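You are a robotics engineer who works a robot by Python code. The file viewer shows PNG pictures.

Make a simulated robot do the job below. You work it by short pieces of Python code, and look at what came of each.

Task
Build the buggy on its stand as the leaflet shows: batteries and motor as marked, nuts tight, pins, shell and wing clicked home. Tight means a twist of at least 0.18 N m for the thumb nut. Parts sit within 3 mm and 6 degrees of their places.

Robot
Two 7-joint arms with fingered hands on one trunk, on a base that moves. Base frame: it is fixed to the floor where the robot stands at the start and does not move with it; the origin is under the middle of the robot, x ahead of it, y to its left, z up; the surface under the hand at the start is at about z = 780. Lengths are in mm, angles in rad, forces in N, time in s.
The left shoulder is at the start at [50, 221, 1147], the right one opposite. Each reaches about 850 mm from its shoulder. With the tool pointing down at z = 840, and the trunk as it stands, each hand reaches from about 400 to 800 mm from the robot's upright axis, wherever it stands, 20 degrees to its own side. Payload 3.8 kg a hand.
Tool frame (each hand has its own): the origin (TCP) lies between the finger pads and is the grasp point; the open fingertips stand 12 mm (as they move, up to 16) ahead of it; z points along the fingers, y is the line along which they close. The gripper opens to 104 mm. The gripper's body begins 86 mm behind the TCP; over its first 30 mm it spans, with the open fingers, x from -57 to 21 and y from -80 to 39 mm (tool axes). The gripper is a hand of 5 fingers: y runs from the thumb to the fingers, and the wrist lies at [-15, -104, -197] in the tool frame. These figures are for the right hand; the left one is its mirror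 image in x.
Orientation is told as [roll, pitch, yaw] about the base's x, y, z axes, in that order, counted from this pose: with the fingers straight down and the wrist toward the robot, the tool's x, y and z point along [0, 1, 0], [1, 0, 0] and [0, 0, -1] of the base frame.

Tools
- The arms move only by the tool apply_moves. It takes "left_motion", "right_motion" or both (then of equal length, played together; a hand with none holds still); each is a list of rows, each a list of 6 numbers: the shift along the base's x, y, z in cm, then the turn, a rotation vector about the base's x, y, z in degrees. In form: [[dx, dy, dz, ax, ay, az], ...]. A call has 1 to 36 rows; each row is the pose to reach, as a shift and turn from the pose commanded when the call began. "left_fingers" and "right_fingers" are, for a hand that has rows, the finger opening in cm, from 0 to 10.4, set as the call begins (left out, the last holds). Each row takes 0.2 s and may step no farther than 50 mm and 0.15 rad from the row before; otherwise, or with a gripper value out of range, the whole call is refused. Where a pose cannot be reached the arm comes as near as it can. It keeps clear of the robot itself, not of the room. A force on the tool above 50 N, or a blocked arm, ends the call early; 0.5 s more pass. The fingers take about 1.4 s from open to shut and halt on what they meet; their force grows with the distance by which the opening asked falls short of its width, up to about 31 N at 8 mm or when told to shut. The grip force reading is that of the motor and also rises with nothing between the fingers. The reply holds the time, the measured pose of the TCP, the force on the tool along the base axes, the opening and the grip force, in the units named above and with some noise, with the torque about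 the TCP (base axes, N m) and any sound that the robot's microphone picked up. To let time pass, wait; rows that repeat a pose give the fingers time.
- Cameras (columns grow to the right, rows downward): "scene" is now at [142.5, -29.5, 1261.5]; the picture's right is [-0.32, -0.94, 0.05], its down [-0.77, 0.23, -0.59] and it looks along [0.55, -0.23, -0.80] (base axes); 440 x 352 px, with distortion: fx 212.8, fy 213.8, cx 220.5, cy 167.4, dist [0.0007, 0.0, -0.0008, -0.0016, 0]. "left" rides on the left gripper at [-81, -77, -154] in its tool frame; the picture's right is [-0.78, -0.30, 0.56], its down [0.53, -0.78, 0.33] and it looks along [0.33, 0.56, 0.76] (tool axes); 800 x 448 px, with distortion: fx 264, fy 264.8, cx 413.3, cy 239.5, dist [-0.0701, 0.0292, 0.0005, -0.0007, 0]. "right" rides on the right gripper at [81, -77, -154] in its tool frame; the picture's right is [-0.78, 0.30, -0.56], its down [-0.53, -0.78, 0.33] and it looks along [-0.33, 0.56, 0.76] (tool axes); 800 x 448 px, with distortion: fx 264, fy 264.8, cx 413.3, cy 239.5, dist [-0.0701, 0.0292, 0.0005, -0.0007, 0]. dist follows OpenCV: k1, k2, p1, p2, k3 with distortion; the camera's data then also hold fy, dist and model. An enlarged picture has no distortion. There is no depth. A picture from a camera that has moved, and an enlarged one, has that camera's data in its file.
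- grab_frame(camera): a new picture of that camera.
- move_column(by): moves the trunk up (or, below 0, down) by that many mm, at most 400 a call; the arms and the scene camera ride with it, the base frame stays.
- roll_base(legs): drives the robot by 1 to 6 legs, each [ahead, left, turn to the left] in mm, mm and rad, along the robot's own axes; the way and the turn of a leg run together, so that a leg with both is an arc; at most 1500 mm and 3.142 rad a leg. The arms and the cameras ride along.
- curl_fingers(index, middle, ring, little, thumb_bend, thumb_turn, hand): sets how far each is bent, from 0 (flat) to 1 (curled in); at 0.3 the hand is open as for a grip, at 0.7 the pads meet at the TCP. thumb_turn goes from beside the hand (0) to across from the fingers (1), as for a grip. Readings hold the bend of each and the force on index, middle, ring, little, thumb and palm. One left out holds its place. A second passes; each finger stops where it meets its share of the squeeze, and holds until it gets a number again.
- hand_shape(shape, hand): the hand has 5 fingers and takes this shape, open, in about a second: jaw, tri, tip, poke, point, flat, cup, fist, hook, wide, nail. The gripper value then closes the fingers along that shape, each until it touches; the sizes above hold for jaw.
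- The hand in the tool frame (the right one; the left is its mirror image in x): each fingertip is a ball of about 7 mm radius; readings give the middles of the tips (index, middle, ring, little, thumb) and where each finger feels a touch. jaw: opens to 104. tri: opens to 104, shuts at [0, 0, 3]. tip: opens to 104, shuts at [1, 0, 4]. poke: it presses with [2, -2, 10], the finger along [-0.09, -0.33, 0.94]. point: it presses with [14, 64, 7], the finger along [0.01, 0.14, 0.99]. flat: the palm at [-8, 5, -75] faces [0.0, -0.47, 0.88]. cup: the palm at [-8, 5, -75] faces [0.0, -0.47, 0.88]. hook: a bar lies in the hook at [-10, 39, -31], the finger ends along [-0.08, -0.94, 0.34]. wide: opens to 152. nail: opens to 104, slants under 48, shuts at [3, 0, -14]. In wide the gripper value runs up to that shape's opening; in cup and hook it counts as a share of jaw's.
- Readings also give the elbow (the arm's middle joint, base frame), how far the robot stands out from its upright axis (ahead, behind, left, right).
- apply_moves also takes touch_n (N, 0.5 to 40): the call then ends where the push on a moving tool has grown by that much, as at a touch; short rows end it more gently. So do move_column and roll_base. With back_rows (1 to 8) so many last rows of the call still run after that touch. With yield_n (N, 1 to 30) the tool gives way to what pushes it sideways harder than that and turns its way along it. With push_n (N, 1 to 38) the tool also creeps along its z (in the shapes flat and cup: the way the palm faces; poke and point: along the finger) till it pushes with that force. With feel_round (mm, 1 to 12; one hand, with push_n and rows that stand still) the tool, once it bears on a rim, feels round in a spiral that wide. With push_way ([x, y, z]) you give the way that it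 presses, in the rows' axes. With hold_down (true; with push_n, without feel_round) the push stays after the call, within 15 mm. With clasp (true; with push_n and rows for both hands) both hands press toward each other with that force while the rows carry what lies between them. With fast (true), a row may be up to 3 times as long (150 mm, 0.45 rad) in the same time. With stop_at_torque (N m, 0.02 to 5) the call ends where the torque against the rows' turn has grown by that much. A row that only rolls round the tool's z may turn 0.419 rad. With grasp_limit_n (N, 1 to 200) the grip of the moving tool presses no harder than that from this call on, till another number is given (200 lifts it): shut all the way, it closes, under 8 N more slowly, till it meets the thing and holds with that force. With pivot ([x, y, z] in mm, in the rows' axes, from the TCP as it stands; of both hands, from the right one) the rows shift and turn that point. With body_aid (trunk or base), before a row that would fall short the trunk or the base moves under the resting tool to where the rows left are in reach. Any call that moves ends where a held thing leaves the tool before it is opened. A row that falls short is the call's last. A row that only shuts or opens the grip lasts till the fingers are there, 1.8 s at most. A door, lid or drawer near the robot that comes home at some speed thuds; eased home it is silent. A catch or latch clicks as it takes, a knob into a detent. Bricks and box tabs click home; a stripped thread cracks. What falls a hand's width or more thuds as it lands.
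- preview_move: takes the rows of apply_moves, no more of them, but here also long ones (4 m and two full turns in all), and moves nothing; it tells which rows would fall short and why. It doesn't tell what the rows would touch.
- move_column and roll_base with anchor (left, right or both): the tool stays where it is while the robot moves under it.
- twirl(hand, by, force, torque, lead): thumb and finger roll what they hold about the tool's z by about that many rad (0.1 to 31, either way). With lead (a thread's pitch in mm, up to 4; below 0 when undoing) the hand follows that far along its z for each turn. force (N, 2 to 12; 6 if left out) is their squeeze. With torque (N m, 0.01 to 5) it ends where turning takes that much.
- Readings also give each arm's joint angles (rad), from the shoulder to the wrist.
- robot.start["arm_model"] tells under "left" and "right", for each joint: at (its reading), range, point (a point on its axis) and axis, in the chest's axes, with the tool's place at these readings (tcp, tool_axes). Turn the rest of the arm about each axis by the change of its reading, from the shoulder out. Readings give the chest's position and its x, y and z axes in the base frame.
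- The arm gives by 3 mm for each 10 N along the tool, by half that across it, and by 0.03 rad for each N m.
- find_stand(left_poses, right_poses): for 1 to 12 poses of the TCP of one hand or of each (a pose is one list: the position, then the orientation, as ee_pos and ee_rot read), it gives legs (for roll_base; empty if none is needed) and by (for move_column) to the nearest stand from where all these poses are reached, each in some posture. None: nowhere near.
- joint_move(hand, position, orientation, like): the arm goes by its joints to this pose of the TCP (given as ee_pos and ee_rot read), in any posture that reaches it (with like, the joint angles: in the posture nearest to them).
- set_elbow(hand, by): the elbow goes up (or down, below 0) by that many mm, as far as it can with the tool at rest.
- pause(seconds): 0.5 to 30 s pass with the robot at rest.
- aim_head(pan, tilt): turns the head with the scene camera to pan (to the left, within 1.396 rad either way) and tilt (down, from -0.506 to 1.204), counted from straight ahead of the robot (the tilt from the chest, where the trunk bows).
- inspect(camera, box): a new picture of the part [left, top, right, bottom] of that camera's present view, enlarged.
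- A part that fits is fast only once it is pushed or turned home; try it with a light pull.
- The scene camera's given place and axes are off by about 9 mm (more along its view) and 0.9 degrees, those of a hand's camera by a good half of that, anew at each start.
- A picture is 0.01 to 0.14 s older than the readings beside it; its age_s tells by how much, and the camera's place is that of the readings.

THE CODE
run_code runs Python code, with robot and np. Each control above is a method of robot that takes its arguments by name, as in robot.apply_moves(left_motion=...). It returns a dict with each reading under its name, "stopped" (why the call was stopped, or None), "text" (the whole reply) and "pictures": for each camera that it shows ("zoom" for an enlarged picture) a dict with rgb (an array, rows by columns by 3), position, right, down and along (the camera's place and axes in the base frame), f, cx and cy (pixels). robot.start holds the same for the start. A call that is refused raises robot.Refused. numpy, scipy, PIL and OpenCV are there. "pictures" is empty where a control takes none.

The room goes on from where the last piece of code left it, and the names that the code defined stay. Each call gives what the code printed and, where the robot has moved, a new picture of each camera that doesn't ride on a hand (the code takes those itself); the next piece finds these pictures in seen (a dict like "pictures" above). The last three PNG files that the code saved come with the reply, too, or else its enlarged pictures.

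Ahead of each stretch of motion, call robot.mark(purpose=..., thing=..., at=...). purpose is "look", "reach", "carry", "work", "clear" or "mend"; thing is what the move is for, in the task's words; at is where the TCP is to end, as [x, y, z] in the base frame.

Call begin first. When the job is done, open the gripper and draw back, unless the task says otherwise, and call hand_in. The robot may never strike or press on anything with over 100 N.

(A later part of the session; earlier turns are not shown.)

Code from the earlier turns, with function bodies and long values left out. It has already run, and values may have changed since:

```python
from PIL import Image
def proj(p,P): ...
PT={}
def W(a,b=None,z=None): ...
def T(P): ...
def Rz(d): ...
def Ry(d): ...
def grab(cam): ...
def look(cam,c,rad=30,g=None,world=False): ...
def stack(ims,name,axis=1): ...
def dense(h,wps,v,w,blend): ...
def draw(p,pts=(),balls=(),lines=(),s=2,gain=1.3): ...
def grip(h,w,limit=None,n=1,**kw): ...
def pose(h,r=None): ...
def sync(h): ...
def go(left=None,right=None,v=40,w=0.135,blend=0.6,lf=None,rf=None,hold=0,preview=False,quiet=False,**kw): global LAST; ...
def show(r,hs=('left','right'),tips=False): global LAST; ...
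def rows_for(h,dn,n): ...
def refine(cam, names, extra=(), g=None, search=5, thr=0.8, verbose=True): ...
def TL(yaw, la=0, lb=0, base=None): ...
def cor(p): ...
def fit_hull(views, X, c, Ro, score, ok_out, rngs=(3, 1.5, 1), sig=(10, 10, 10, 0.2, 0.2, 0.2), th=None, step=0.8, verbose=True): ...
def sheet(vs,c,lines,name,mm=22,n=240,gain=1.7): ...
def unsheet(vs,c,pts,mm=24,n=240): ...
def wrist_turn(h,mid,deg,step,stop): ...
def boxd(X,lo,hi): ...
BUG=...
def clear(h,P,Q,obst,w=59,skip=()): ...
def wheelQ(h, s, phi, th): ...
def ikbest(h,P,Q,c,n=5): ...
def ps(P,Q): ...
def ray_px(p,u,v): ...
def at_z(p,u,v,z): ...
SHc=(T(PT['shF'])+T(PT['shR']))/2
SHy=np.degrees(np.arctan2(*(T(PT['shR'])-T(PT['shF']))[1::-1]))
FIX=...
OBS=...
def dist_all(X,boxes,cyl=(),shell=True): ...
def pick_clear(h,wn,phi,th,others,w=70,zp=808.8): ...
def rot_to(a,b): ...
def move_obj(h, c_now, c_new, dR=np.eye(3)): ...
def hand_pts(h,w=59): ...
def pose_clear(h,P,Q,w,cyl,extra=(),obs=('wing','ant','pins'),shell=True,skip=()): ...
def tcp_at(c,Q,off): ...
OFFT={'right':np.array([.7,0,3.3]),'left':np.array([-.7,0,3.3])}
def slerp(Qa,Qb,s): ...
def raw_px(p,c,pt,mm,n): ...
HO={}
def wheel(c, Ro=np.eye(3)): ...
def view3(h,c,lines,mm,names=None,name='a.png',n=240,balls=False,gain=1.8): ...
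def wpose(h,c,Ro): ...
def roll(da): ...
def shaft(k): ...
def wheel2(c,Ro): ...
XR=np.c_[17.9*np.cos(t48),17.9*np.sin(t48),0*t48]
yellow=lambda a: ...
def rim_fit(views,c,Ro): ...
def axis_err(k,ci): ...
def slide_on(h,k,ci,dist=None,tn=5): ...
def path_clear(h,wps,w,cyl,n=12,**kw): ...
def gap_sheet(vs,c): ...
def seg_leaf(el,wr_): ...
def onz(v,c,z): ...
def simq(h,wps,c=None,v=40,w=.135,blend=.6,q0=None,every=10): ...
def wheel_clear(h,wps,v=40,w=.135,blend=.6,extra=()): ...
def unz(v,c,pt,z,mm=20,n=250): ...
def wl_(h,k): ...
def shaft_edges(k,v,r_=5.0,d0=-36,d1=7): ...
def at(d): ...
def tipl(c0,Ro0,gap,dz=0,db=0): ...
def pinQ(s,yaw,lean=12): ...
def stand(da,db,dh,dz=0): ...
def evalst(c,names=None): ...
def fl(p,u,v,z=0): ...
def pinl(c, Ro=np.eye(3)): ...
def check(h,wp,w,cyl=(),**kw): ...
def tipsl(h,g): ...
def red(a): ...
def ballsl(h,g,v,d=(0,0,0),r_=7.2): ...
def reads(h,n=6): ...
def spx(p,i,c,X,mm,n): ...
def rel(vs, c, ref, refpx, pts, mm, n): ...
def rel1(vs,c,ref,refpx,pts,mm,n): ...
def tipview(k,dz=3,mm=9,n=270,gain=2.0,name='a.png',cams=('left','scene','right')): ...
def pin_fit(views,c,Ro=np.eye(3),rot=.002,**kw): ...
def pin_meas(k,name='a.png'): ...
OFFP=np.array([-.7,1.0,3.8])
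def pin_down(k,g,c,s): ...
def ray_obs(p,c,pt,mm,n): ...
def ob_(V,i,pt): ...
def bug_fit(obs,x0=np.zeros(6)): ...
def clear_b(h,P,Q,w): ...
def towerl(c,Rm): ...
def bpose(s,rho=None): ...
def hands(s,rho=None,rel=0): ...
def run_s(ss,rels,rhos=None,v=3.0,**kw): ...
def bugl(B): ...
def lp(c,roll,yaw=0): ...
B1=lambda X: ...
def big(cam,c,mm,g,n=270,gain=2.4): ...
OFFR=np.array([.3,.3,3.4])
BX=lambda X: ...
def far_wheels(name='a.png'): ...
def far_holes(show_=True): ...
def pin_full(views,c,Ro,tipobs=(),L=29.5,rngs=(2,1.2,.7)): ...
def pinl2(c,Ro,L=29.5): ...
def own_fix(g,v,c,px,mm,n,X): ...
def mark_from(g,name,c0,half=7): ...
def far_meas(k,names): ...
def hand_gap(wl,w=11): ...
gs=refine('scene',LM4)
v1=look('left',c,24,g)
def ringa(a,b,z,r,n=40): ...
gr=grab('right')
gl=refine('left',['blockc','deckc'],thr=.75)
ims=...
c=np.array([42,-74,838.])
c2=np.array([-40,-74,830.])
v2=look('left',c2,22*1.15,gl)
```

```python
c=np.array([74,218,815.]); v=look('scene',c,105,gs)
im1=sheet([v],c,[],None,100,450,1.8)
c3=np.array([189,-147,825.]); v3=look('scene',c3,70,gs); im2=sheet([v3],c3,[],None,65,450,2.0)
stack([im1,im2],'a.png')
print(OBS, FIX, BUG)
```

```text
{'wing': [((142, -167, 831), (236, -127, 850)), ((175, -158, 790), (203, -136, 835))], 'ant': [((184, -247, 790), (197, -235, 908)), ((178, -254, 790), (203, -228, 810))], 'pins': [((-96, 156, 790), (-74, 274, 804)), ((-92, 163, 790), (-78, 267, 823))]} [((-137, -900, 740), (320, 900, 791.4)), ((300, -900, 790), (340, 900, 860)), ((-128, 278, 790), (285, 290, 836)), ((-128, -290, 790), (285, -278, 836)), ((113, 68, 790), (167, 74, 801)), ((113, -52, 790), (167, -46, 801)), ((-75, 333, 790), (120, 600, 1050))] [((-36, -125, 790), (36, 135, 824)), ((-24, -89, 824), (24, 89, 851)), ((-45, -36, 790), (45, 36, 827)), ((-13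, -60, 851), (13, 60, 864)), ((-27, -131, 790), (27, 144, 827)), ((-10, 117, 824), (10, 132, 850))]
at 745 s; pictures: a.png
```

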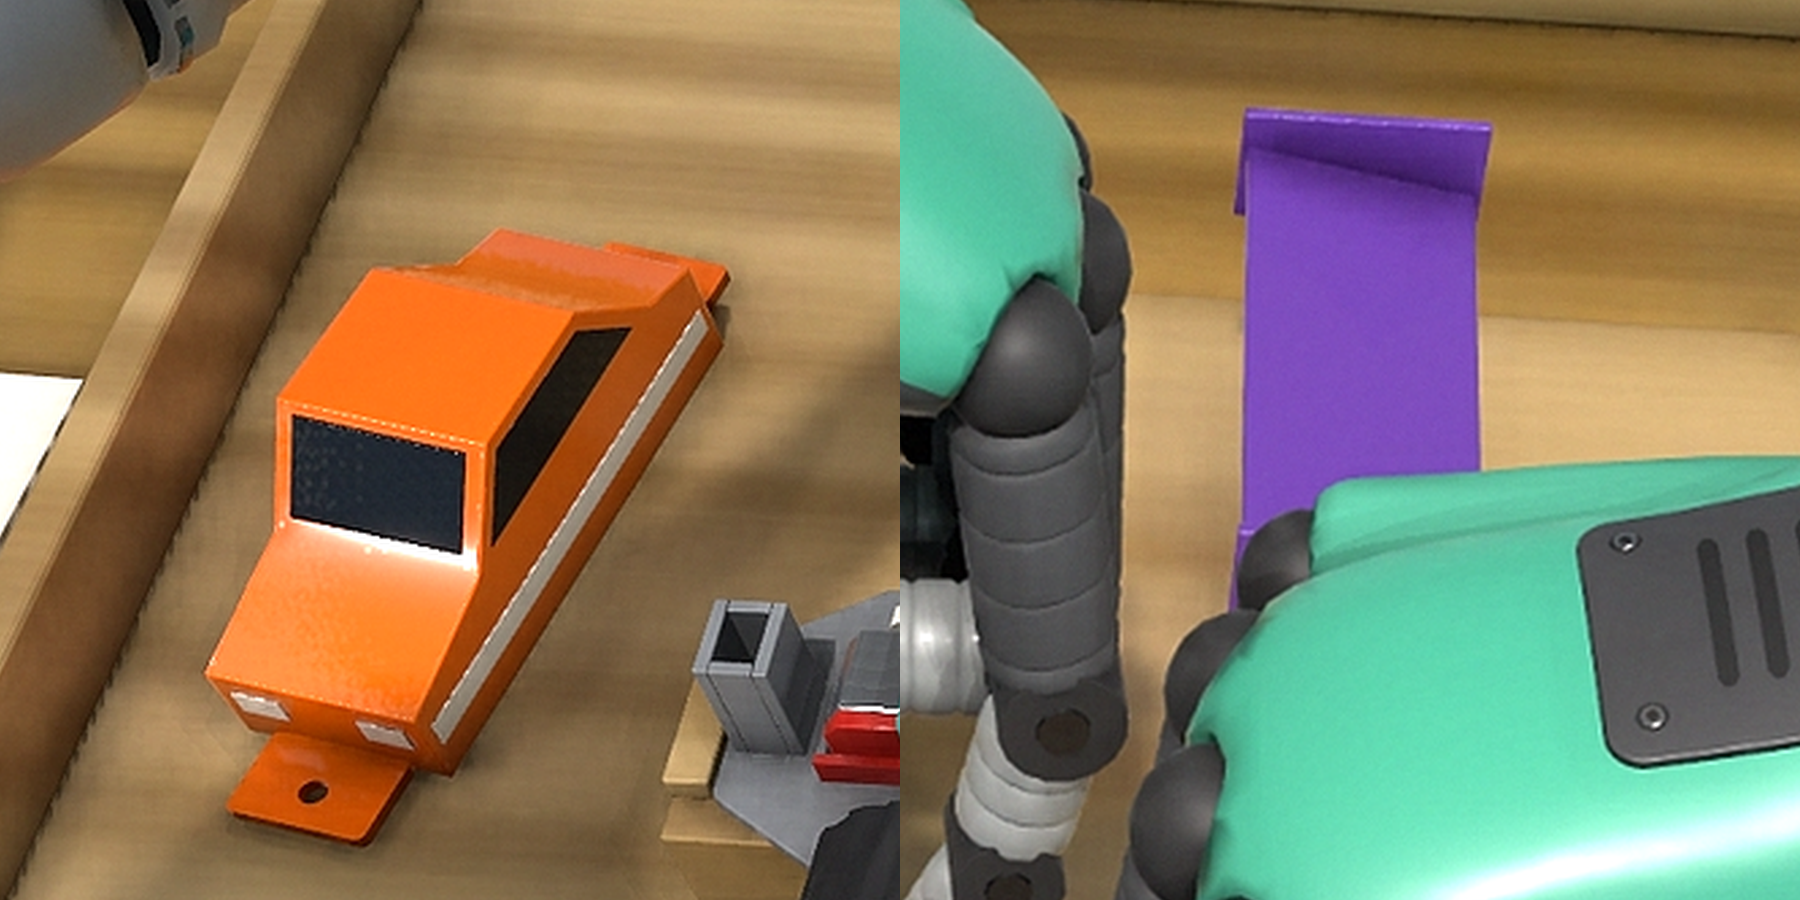

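```python
print(OFFT,OFFP,OFFR)
P,Q=pose('left')
for yaw,Pp in ((-25,(-110,240,875)),(-35,(-105,225,875)),(-45,(-100,215,875))):
    wl=[(P+[7,0,1],Q,10),(P+[20,6,45],Q,30),((50,60,925),TL(-70,4)),((-50,180,915),TL(yaw-10)),(Pp,TL(yaw),30)]
    print(yaw,check('left',wl,22),hand_gap(wl,22))
```

```text
{'right': array([0.7, 0. , 3.3]), 'left': array([-0.7,  0. ,  3.3])} [-0.7  1.   3.8] [0.3 0.3 3.4]
left err 0.0 margin 0.23 [ 0.99  1.6  -1.13  2.29  1.37 -0.7   0.05] [-496.  416. 1150.] [(-5.6, 0), (1.4, 0), (29.8, 6), (50.3, 1), (39.0, 1)]
-25 True 11.7
left err 0.0 margin 0.28 [ 0.98  1.54 -1.1   2.24  1.52 -0.75 -0.2 ] [-481.  418. 1138.] [(-5.6, 0), (1.4, 0), (29.8, 6), (50.0, 1), (39.0, 1)]
-35 True 11.7
left err 0.0 margin 0.34 [ 0.96  1.47 -1.05  2.17  1.65 -0.82 -0.44] [-466.  418. 1124.] [(-5.6, 0), (1.4, 0), (29.8, 6), (40.6, 23), (34.9, 23)]
-45 True 11.7
at 745 s; pictures: none, as the robot has not moved
```

```python
P,Q=pose('left'); Pr,Qr=pose('right')
wl=[(P+[7,0,1],Q,10),(P+[20,6,45],Q,30),((50,60,925),TL(-70,4)),((-50,180,915),TL(-40)),((-108,232,875),TL(-30),30)]
if check('left',wl,22):
    robot.mark(purpose='clear',thing='pins and deck',at=W(np.array([-108,232,875.])).tolist())
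    r=go(left=wl,right=[(Pr+[0,0,85],Qr)],blend=.5); sync('right'); sync('left')
```

```text
left err 0.0 margin 0.25 [ 0.99  1.57 -1.12  2.26  1.45 -0.72 -0.07] [-489.  417. 1144.] [(-5.6, 0), (1.4, 0), (29.8, 6), (50.1, 1), (39.0, 1)]
t 748.9 stopped: None
left T [-107.1  233.1  875.3] yaw -30.4 z [-0.001 -0.01  -1.   ] F [ 0.6  0.1 -0.7] M [ 0.02  0.01 -0.04] w 22.0 gf 0.1 ff [0.1, 0.1, 0.0, 0.1, 0.1, 0.0]
   q [ 1.16  1.58 -1.28  2.26  1.48 -0.72 -0.1 ] el [-491.  422. 1144.] tips [-0.1, 18.2, 4.6] [0.0, -19.5, 3.4]
right T [   7.2 -129.5  912.4] yaw 95.3 z [-0.002  0.256 -0.967] F [-0.   0.7  0.2] M [ 0.02 -0.02  0.  ] w 96.1 gf 0.1 ff [0.0, 0.1, 0.0, 0.1, 0.0, 0.1]
   q [ 1.38  1.25 -1.42  2.01  2.12 -0.82 -1.  ] el [-172. -536. 1116.] tips [14.8, 61.6, 0.3] [17.9, 31.2, -27.3]
at 749 s; pictures: scene
```

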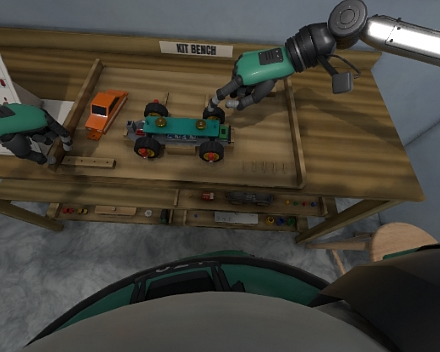

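```python
print(list(PT.keys()))
gs=refine('scene',['shF','ridge']); gl=refine('left',['shF','ridge','blockc']); gr=refine('right',['shF','ridge','blockc'])
c=np.array([74,218,815.]); vS=[look('scene',c,105,gs),look('left',c,105,gl)]
sheet(vS,c,[],'a.png',100,450,1.8)
c=np.array([0,0,845.]); vB=[look('scene',c,150,gs),look('left',c,150,gl),look('right',c,150,gr)]
sheet([v for v in vB if v],c,[],'b.png',140,320,2.0);
```

```text
['ahole', 'asock', 'ax1L', 'ax1R', 'ax2L', 'ax2R', 'dhL', 'dhR', 'm1', 'm2', 'm3', 'm4', 'nut2', 'p1', 'p2', 'p3', 'p4', 'studL', 'studR', 'w2', 'w3', 'mo1', 'mo2', 'mo3', 'mo4', 'nut1', 'pin1', 'pin2', 'pin3', 'pin4', 'rc1', 'rc2', 'rc3', 'rc4', 'shF', 'shR', 'wg2', 'wg3', 'wg4', 'bp1', 'bp2', 'bp3', 'bp4', 'redL', 'c1', 'c2', 'c3', 'ridge', 'antsock', 'blockc', 'deckc']
scene marks ['shF', 'ridge'] corr [0.14 0.02 0.06] [-0.1  0.4  0.1] res 0.0  
no marks
no marks
at 749 s; pictures: a.png, b.png
```

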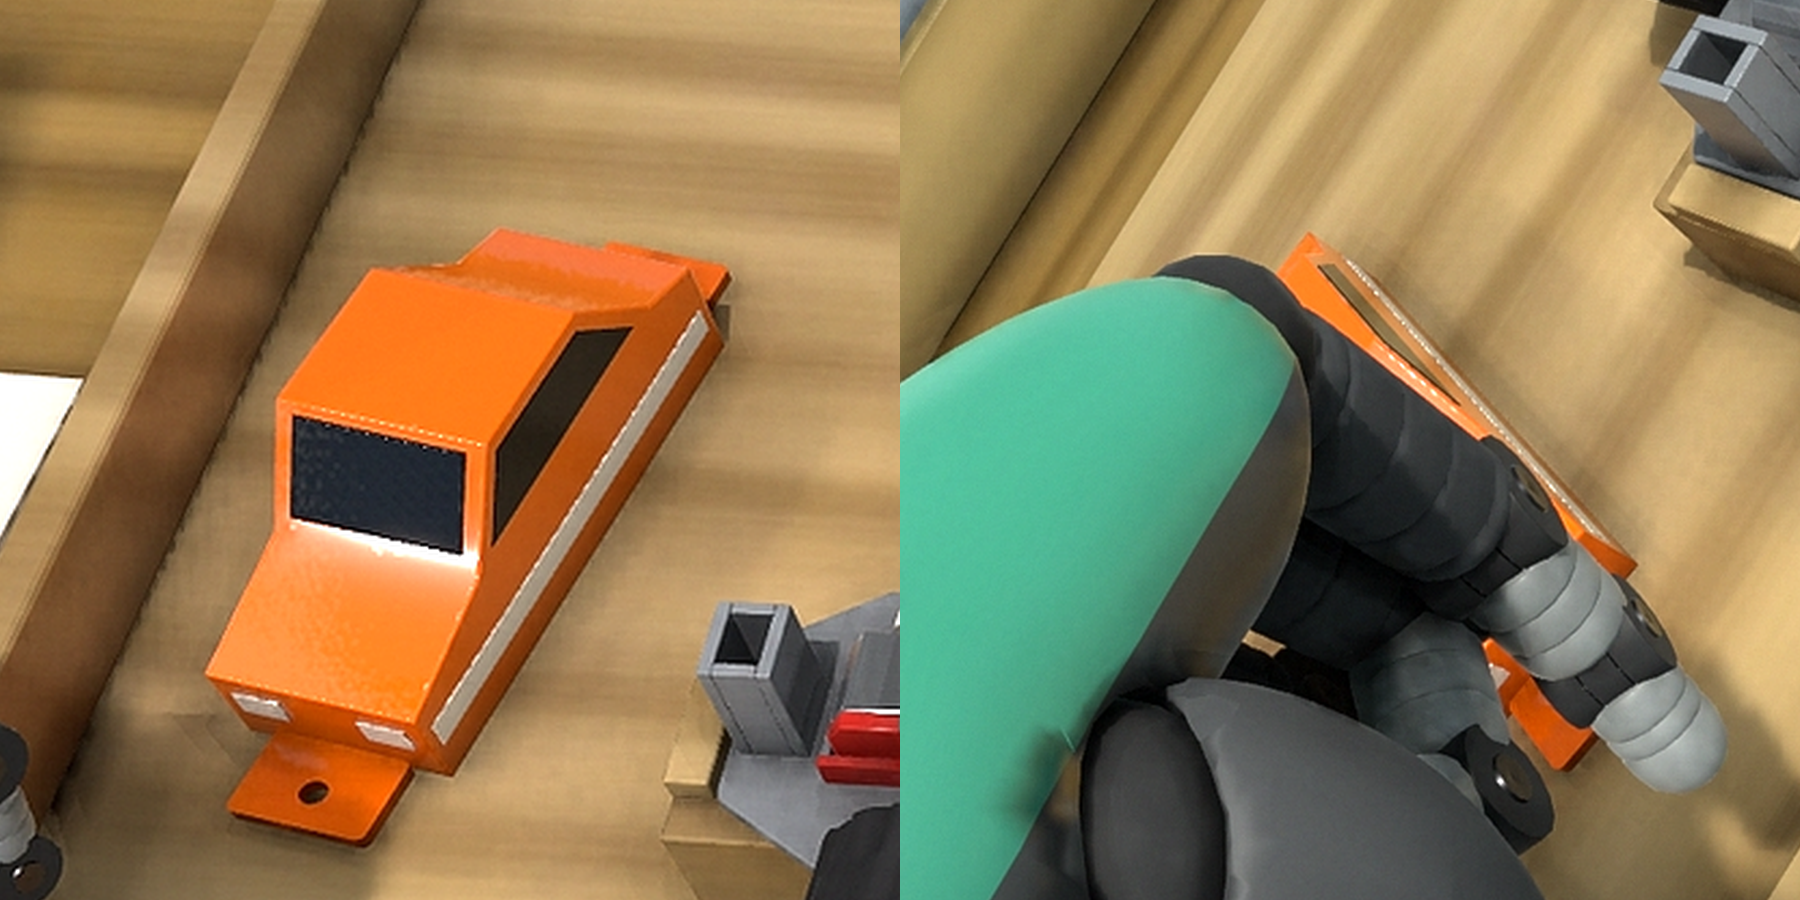

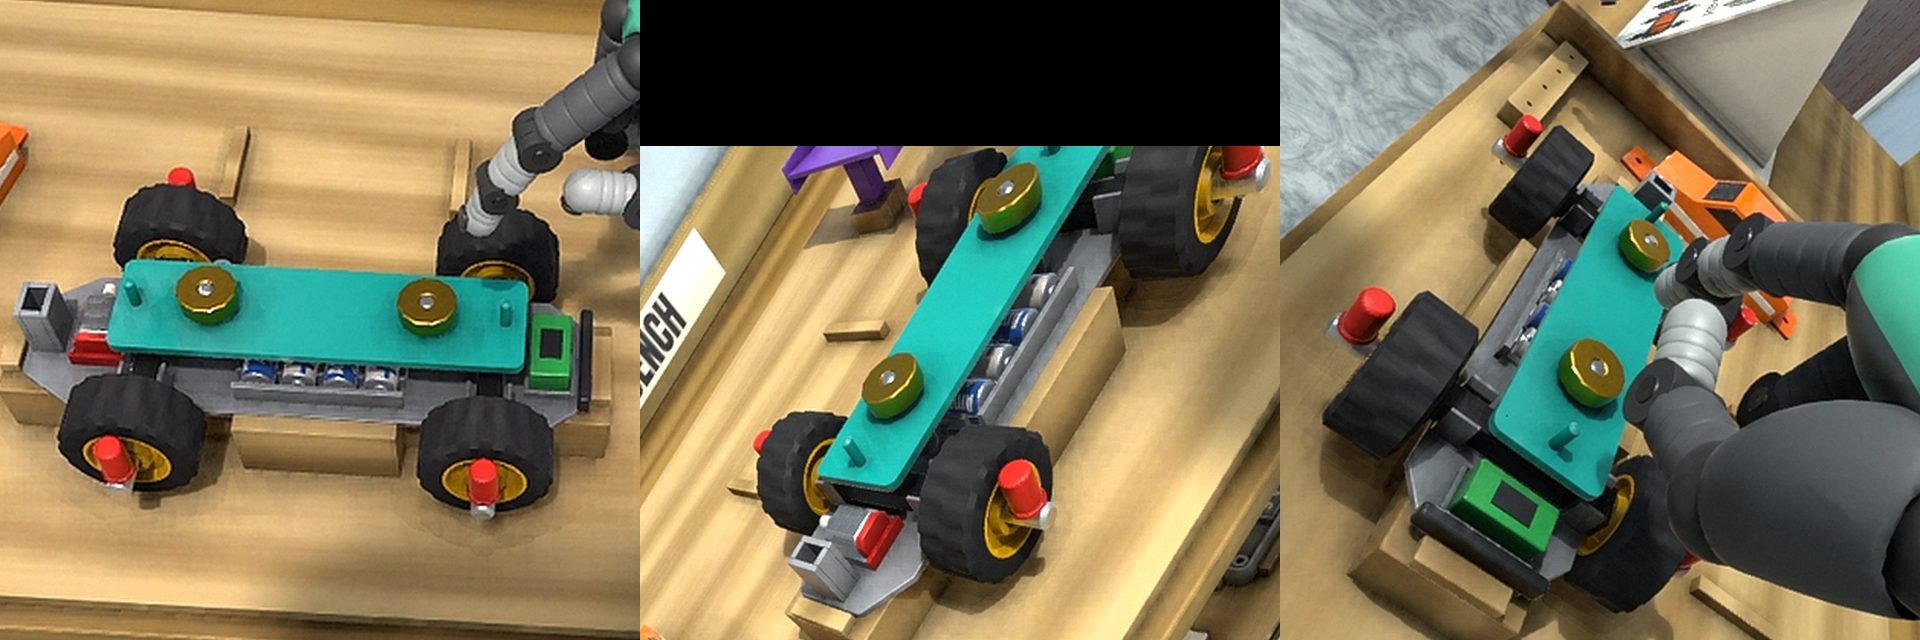

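```python
cR=np.array([0,80.5,858.]); cF=np.array([0,-79,858.])
vR=[look(cm,cR,20,g_) for cm,g_ in (('scene',gs),('left',gl),('right',gr))]; vF=[look(cm,cF,20,g_) for cm,g_ in (('scene',gs),('left',gl),('right',gr))]
print([v is not None for v in vR+vF])
vF=[v if v is not None else vF[0] for v in vF]
stack([sheet(vR,cR,[],None,14,250,2.0),sheet(vF,cF,[],None,14,250,2.0)],'a.png',0)
```

```text
[True, True, True, True, False, True]
at 749 s; pictures: a.png
```

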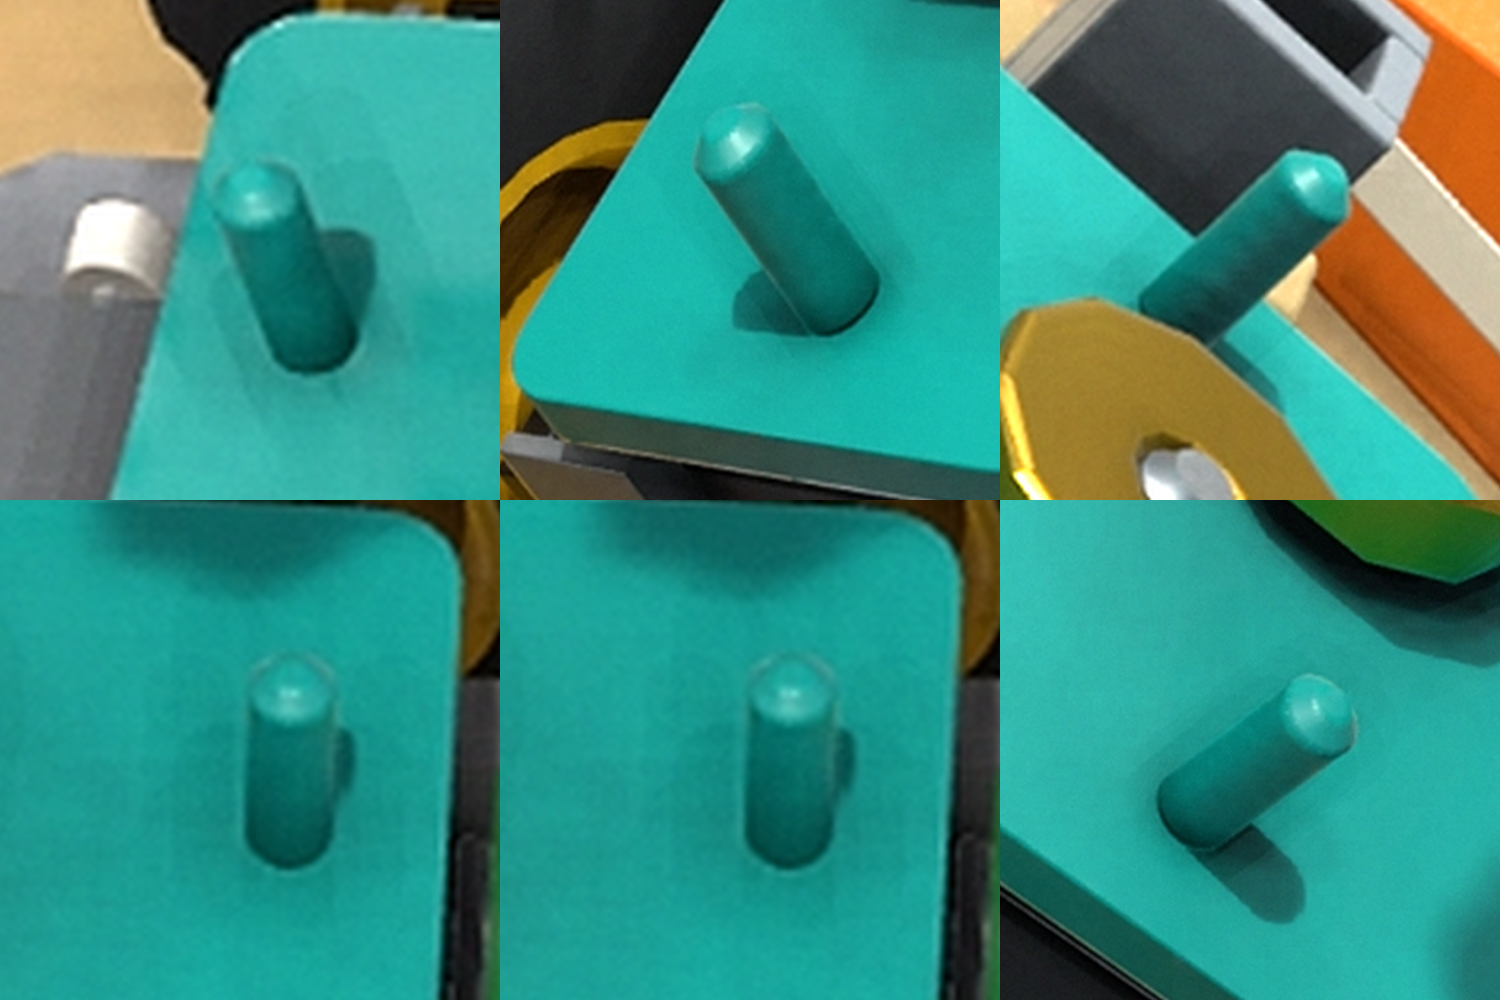

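```python
unsheet(vR,cR,[(314,338),(838,296),None],14,250); unsheet(vR,cR,[(257,193),(738,146),(1311,192)],14,250)
unsheet(vF,cF,[(288,833),None,(1199,810)],14,250); unsheet(vF,cF,[(292,690),None,(1318,716)],14,250)
print('scene on deck',unz(vR[0],cR,(314,338),850.7,14,250).round(1),unz(vF[0],cF,(288,833),850.7,14,250).round(1))
print('left',unz(vR[1],cR,(838,296),850.7,14,250).round(1),'right',unz(vF[2],cF,(1199,810),850.7,14,250).round(1))
# shell profile from the scene view: the side plane
c=np.array([74,218,815.]); v=vS[0]
hF,hR=T(PT['shF']),T(PT['shR']); print(hF,hR,np.linalg.norm(hR-hF),SHc,SHy)
def ray(v,c,pt,mm,n):
    q=cor(v); k=q['f']/((W(c)-q['position'])@q['along']); s=n/mm/k; u0,v0=(proj(q,W(c))[0]*s).astype(int)
    u=(pt[0]%(2*n)+u0-n+.5)/s-.5; vv=(pt[1]%(2*n)+v0-n+.5)/s-.5
    d=np.array(q['right'])*(u-q['cx'])/q['f']+np.array(q['down'])*(vv-q['cy'])/q['f']+np.array(q['along']); o=np.array(q['position'])
    return T(o),T(o+d)-T(o)
sc_=(hF+hR)/2; ang=np.degrees(np.arctan2(*(hR-hF)[1::-1])); Rs=Rz(ang); print(sc_,ang)
def onside(pt,y):
    o,d=ray(v,c,pt,100,450); o=Rs.T@(o-sc_*[1,1,0]); d=Rs.T@d; return (o+d*(y-o[1])/d[1]).round(1)
for nm,pt in (('front bottom',(454,776)),('rear bottom',(724,346))):
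    print(nm,(Rs.T@(unz(v,c,pt,791.5,100,450)-sc_*[1,1,0])).round(1))
for nm,pr,pl in (('nose top',(415,724),(206,674)),('screen foot',(478,572),(275,525)),('roof front',(487,444),(279,401)),('roof rear',(574,310),(372,269)),('boot front',(654,306),(457,263)),('boot rear',(688,268),(498,229))):
    print(nm,onside(pr,-24),onside(pl,24))
for pt in ((313,792),(225,810),(366,843),(412,765),(733,266),(606,242)): print(pt,(Rs.T@(unz(v,c,pt,793.5,100,450)-sc_*[1,1,0])).round(1))
```

```text
[ -1.13  78.4  852.05] res px [[0.5, 1.6], [-1.6, -0.5]]
[ -0.86  78.4  864.05] res px [[1.5, 2.2], [-10.2, -3.2], [-8.3, 0.2]]
[ -0.31 -80.82 852.74] res px [[-4.5, -14.0], [-14.6, 1.4]]
[ -0.44 -80.96 865.05] res px [[-3.1, -10.4], [-10.8, 0.9]]
scene on deck [  0.1  79.  850.7] [  0.3 -81.1 850.7]
left [  0.3  77.5 850.7] right [  1.2 -78.3 850.7]
[ -4.32982845 233.5578296  793.39583417] [152.8105086  201.75215656 793.47368118] 160.32683002190828 [ 74.24034007 217.65499308 793.43475767] -11.442256483436342
[ 74.24034007 217.65499308 793.43475767] -11.442256483436335
front bottom [-67.3 -24.9 791.5]
rear bottom [ 65.5 -24.8 791.5]
nose top [-66.9 -24.  808.8] [-66.8  24.  809.2]
screen foot [-31.7 -24.  817.7] [-31.2  24.  817.2]
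roof front [-11.7 -24.  835.9] [-12.2  24.  835.4]
roof rear [ 28.2 -24.  836.7] [ 27.8  24.  836.2]
boot front [ 50.8 -24.  817.2] [ 50.   24.  818.2]
boot rear [ 66.3 -24.  814.8] [ 66.1  24.  814.3]
(313, 792) [-80.2   0.1 793.5]
(225, 810) [-89.4  15.4 793.5]
(366, 843) [-89.3 -17.3 793.5]
(412, 765) [-68.2 -16.5 793.5]
(733, 266) [ 88.9 -16.8 793.5]
(606, 242) [ 87.8  16.2 793.5]
at 749 s; pictures: none, as the robot has not moved
```

```python
PEG={'R':np.array([0.1,78.8,850.7]),'F':np.array([0.4,-80.9,850.7])}
SHP=np.array([(-66.5,0),(-66.5,17.5),(-31.5,26),(-12,44.5),(28,44.9),(50.5,26.2),(66.3,23),(66.3,0)])
def shl(c,Ro,holes=True):
    # shell lines; c = middle of its underside, x from nose to tail
    f=lambda X:W(c+np.array(X,float)@Ro.T); L=[]
    for y in (-24.3,24.3): L.append(f([(x,y,z) for x,z in list(SHP)+[SHP[0]]]))
    for x,z in SHP[1:-1]: L.append(f([(x,-24.3,z),(x,24.3,z)]))
    t=np.linspace(0,2*np.pi,25)
    for s in (-1,1):
        L.append(f([(s*66.5,-16.5,2),(s*89,-16.5,2),(s*89,16.5,2),(s*66.5,16.5,2)]))
        if holes: L.append(f(np.stack([s*80.1+3*np.cos(t),3*np.sin(t),2+0*t],1)))
    return L
SC0=np.array([*sc_[:2],791.45]); RS0=Rz(ang)
Qs=TL(ang+90); Pg=tcp_at(SC0+RS0@[3,0,25.5],Qs,OFFT['right']); print(Pg)
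wr=[((40,60,925),slerp(pose('right')[1],Qs,.7)),(Pg+[-3,-12,75],Qs),(Pg+[0,0,30],Qs,25),(Pg,Qs,16)]
print(check('right',wr,66))
r=robot.apply_moves  # unused
print(robot.preview_move(right_motion=rows_for('right',dense('right',wr,40,.135,.6),14))['text'])
sheet([vS[0]],c,shl(SC0,RS0),'a.png',100,450,1.8);
```

```text
[ 77.86680307 216.92098615 820.25      ]
right err 0.0 margin 0.23 [ 1.38 -0.17 -1.4   0.7   1.41 -0.85 -0.37] [-101. -165. 1063.] [(38.7, 6), (36.5, 6), (9.2, 5), (1.7, 10)]
True
every row is in reach
right fingertips at the last pose, as now bent (base frame): [[545.0, 117.0, 820.0], [531.0, 45.0, 877.0], [543.0, 36.0, 883.0], [553.0, 29.0, 887.0], [526.0, 92.0, 847.0]]
at 749 s; pictures: scene, a.png
```

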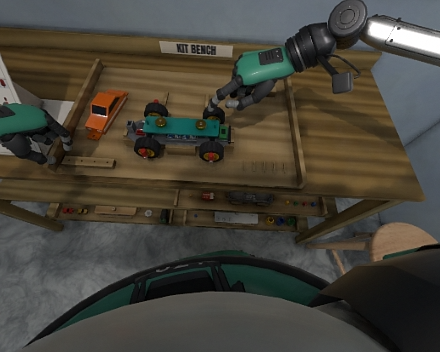

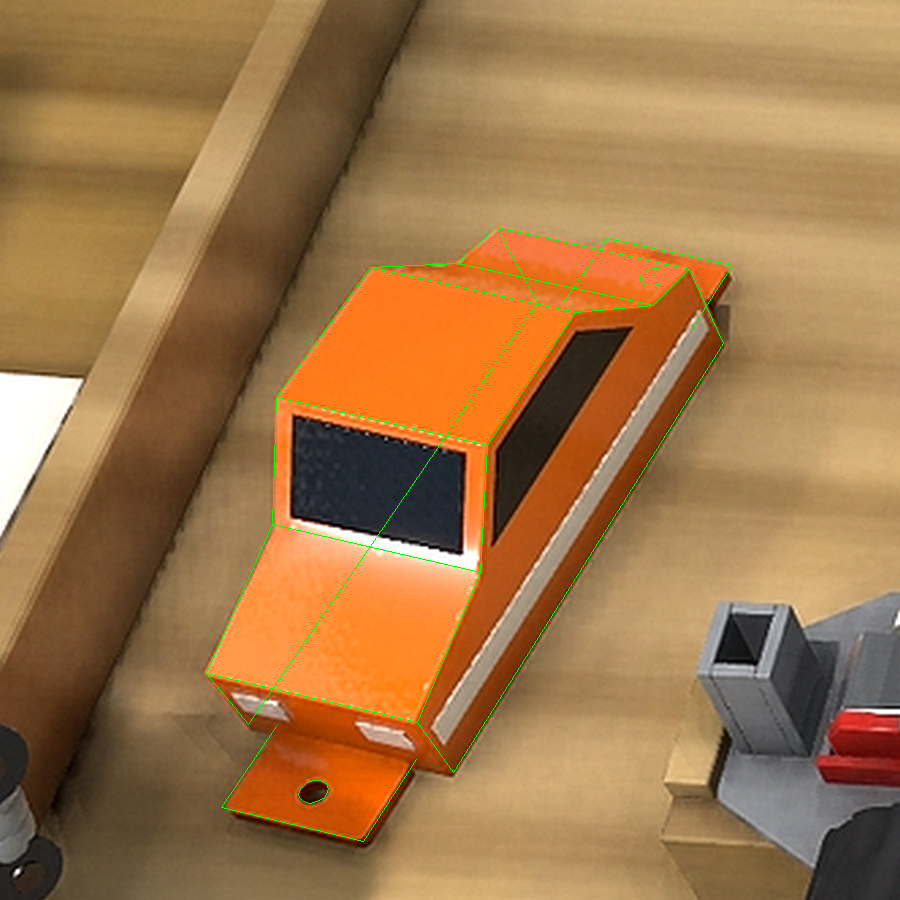

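```python
for nm,c_ in (('sRN',(-74.1,76.4,851.6)),('sFN',(-75,-75.4,851.6)),('sTow',(0,124,850.))):
    mark_from(gs,nm,np.array(c_),8)
for nm,c_ in (('lRN',(-74.1,76.4,851.6)),('lTow',(0,124,850.))):
    mark_from(gl,nm,np.array(c_),8)
robot.mark(purpose='reach',thing='shell',at=W(Pg).tolist())
r=robot.hand_shape(shape='tri',hand='right'); show(r,['right']); print(r['right_fingertips'])
if check('right',wr,66): r=go(right=wr,rf=66)
print(r['right_fingertips'])
gs=refine('scene',['shF','ridge','sRN','sFN']); gr=grab('right')
c=np.array([74,218,815.]); vS=[look('scene',c,105,gs),look('right',c,105,gr)]
sheet(vS,c,shl(SC0,RS0),'a.png',100,450,1.8);
```

```text
t 749.8 stopped: None
right T [   7.1 -129.6  912.3] yaw 95.3 z [-0.003  0.256 -0.967] F [ 0.5 -0.2  1.1] M [-0.01 -0.    0.  ] w 96.1 gf 0.1 ff [0.0, 0.0, 0.0, 0.0, 0.0, 0.0]
   q [ 1.38  1.25 -1.42  2.01  2.12 -0.82 -1.  ] el [-172. -536. 1116.] tips [9.2, 58.3, 2.7] [1.1, -56.0, 3.0]
[[9.2, 58.3, 2.7], [-9.1, 56.3, 3.3], [-24.6, -7.7, -57.2], [-36.0, -9.4, -63.3], [1.1, -56.0, 3.0]]
right err 0.0 margin 0.23 [ 1.38 -0.17 -1.4   0.7   1.41 -0.85 -0.37] [-101. -165. 1063.] [(38.7, 6), (36.5, 6), (9.2, 5), (1.7, 10)]
t 754.0 stopped: None
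right T [ 79.4 215.4 819.7] yaw 78.2 z [-0.004  0.003 -1.   ] F [-0.1 -0.   0.2] M [-0.01  0.01 -0.02] w 66.8 gf 0.1 ff [0.0, 0.1, 0.1, 0.0, 0.0, 0.0]
   q [ 1.46 -0.14 -1.6   0.73  1.62 -0.77 -0.34] el [ -90. -171. 1079.] tips [7.5, 39.5, 4.1] [0.1, -40.6, 3.2]
[[7.5, 39.5, 4.1], [-9.3, 40.2, 3.1], [-24.8, -6.5, -55.9], [-36.2, -7.3, -62.3], [0.1, -40.6, 3.2]]
scene marks ['shF', 'sRN', 'sFN'] corr [0.11 0.07 0.01] [-0.1  0.4  0.1] res 0.01
at 754 s; pictures: scene, a.png
```

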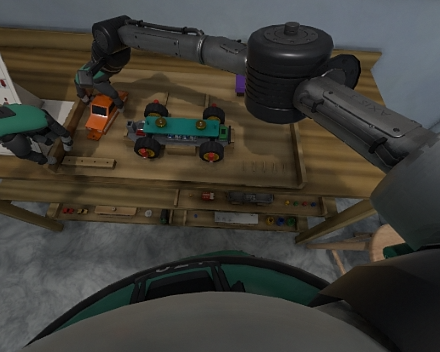

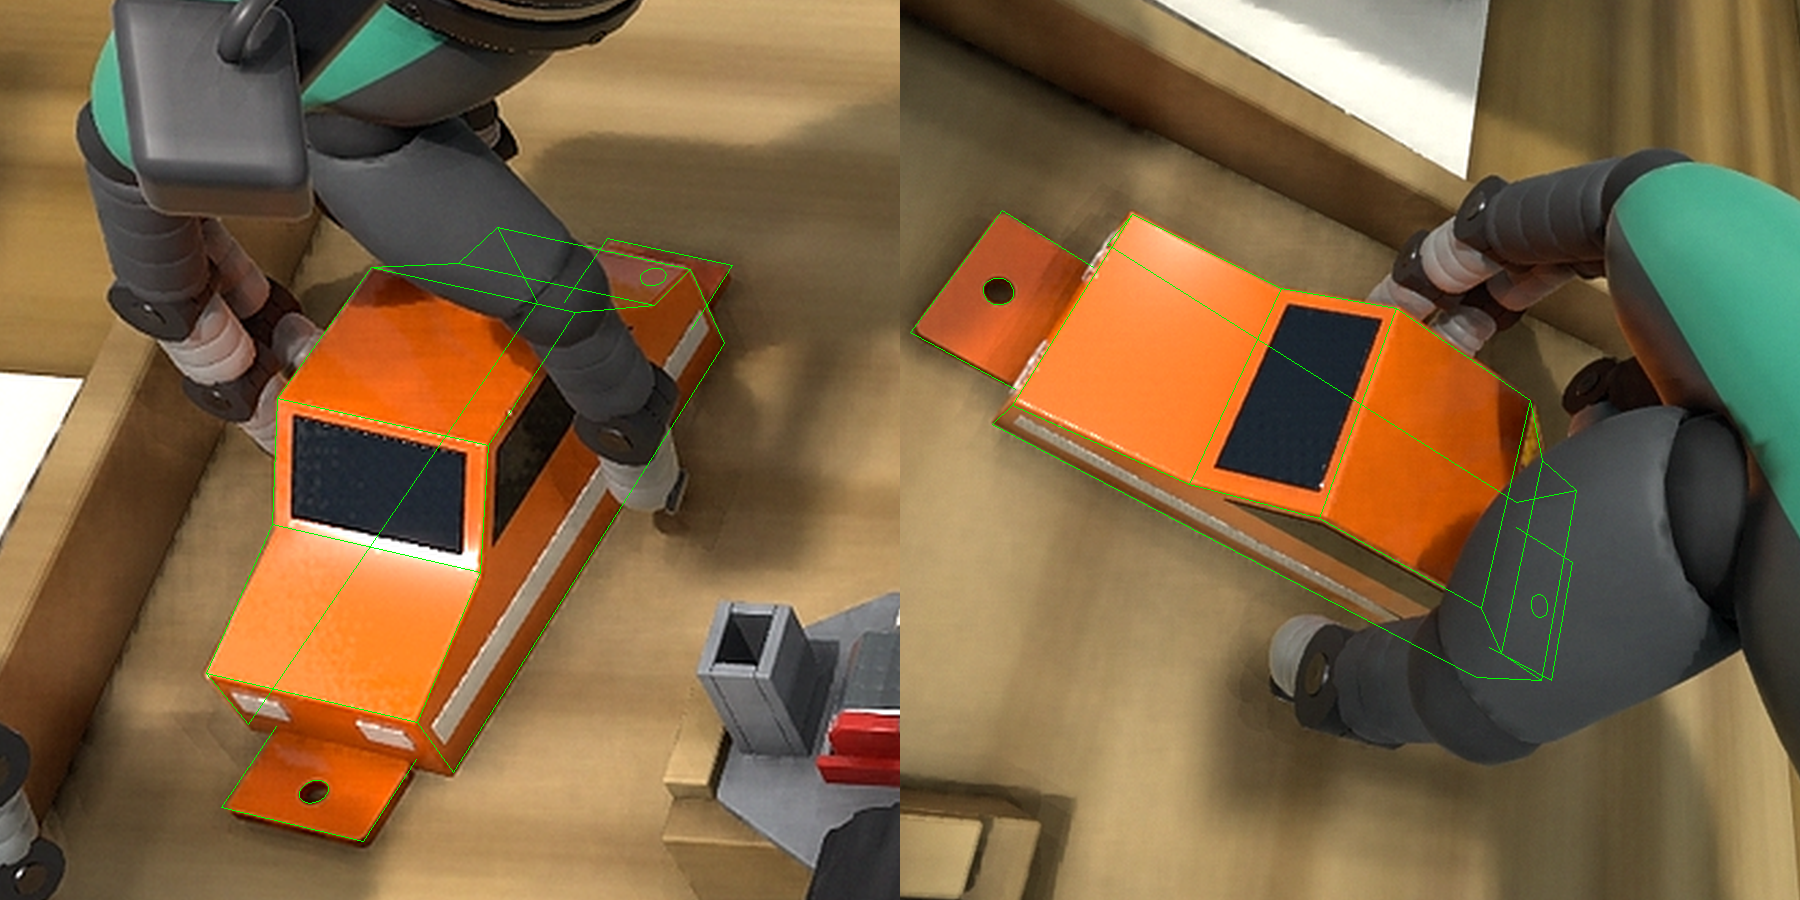

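```python
c=np.array([74,218,815.]); v=vS[1]
# windscreen corners in shell coordinates
def onplane(v,c,pt,mm,n,p0,nn,C,Ro):
    o,d=ray(v,c,pt,mm,n); o=Ro.T@(o-C); d=Ro.T@d; return o+d*((np.array(p0)-o)@nn)/(d@nn)
nw=np.array([-18.5,0,19.5]); nw/=np.linalg.norm(nw)
print([onplane(v,c,p,100,450,(-31.5,0,26),nw,SC0,RS0).round(1) for p in ((1289,304),(1382,319),(1320,491),(1214,467))])
print([onplane(vS[0],c,p,100,450,(-31.5,0,26),nw,SC0,RS0).round(1) for p in ((289,516),(293,415),(466,452),(461,554))])
print([onplane(vS[0],c,p,100,450,(0,-24.3,0),np.array([0,1.,0]),SC0,RS0).round(1) for p in ((494,543),(496,452),(577,331),(633,326),(434,725),(444,743),(702,311),(709,330))])
gr0=gr; v0=v
r=grip('right',0,16); print(r['right_fingertips'])
gs=refine('scene',['sRN','sFN','sTow']); gr=grab('right'); vS=[look('scene',c,105,gs),look('right',c,105,gr)]
sheet(vS,c,shl(SC0,RS0),'a.png',100,450,1.8);
```

```text
[array([-29.1,  20.6,  28.3]), array([-13.6,  21.1,  43. ]), array([-13.3, -19.2,  43.2]), array([-29.3, -19.7,  28.1])]
[array([-29.6,  20.6,  27.8]), array([-14. ,  20.6,  42.6]), array([-13.8, -19.4,  42.8]), array([-29.4, -19.5,  28. ])]
[array([-24.3, -24.3,  27.5]), array([-11.1, -24.3,  41.6]), array([ 25.7, -24.3,  41.6]), array([ 41.6, -24.3,  28.3]), array([-63.5, -24.3,  13. ]), array([-64.1, -24.3,   7.5]), array([ 64. , -24.3,  12.3]), array([ 63.5, -24.3,   6.9])]
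t 755.5 stopped: None
right T [ 79.7 215.3 819.8] yaw 78.2 z [-0.003  0.003 -1.   ] F [ 0.5 -0.3 -0.4] M [ 0.02 -0.03  0.  ] w 42.7 gf 15.9 ff [5.0, 5.5, 0.0, 0.0, 10.5, 0.1]
   q [ 1.47 -0.14 -1.6   0.73  1.61 -0.77 -0.34] el [ -90. -171. 1079.] tips [8.1, 27.2, 4.3] [0.8, -30.2, 2.9]
  > right_touch: [[7.9, 23.3, 3.9], [-8.8, 22.7, 4.3], -, -, [-0.1, -24.9, 2.5]]
[[8.1, 27.2, 4.3], [-9.0, 27.4, 3.1], [-25.4, -7.1, -56.9], [-35.4, -8.6, -63.2], [0.8, -30.2, 2.9]]
scene marks ['sRN', 'sFN', 'sTow'] corr [ 0.17  0.09 -0.03] [-0.1  0.3  0. ] res 0.01
at 756 s; pictures: scene, a.png
```

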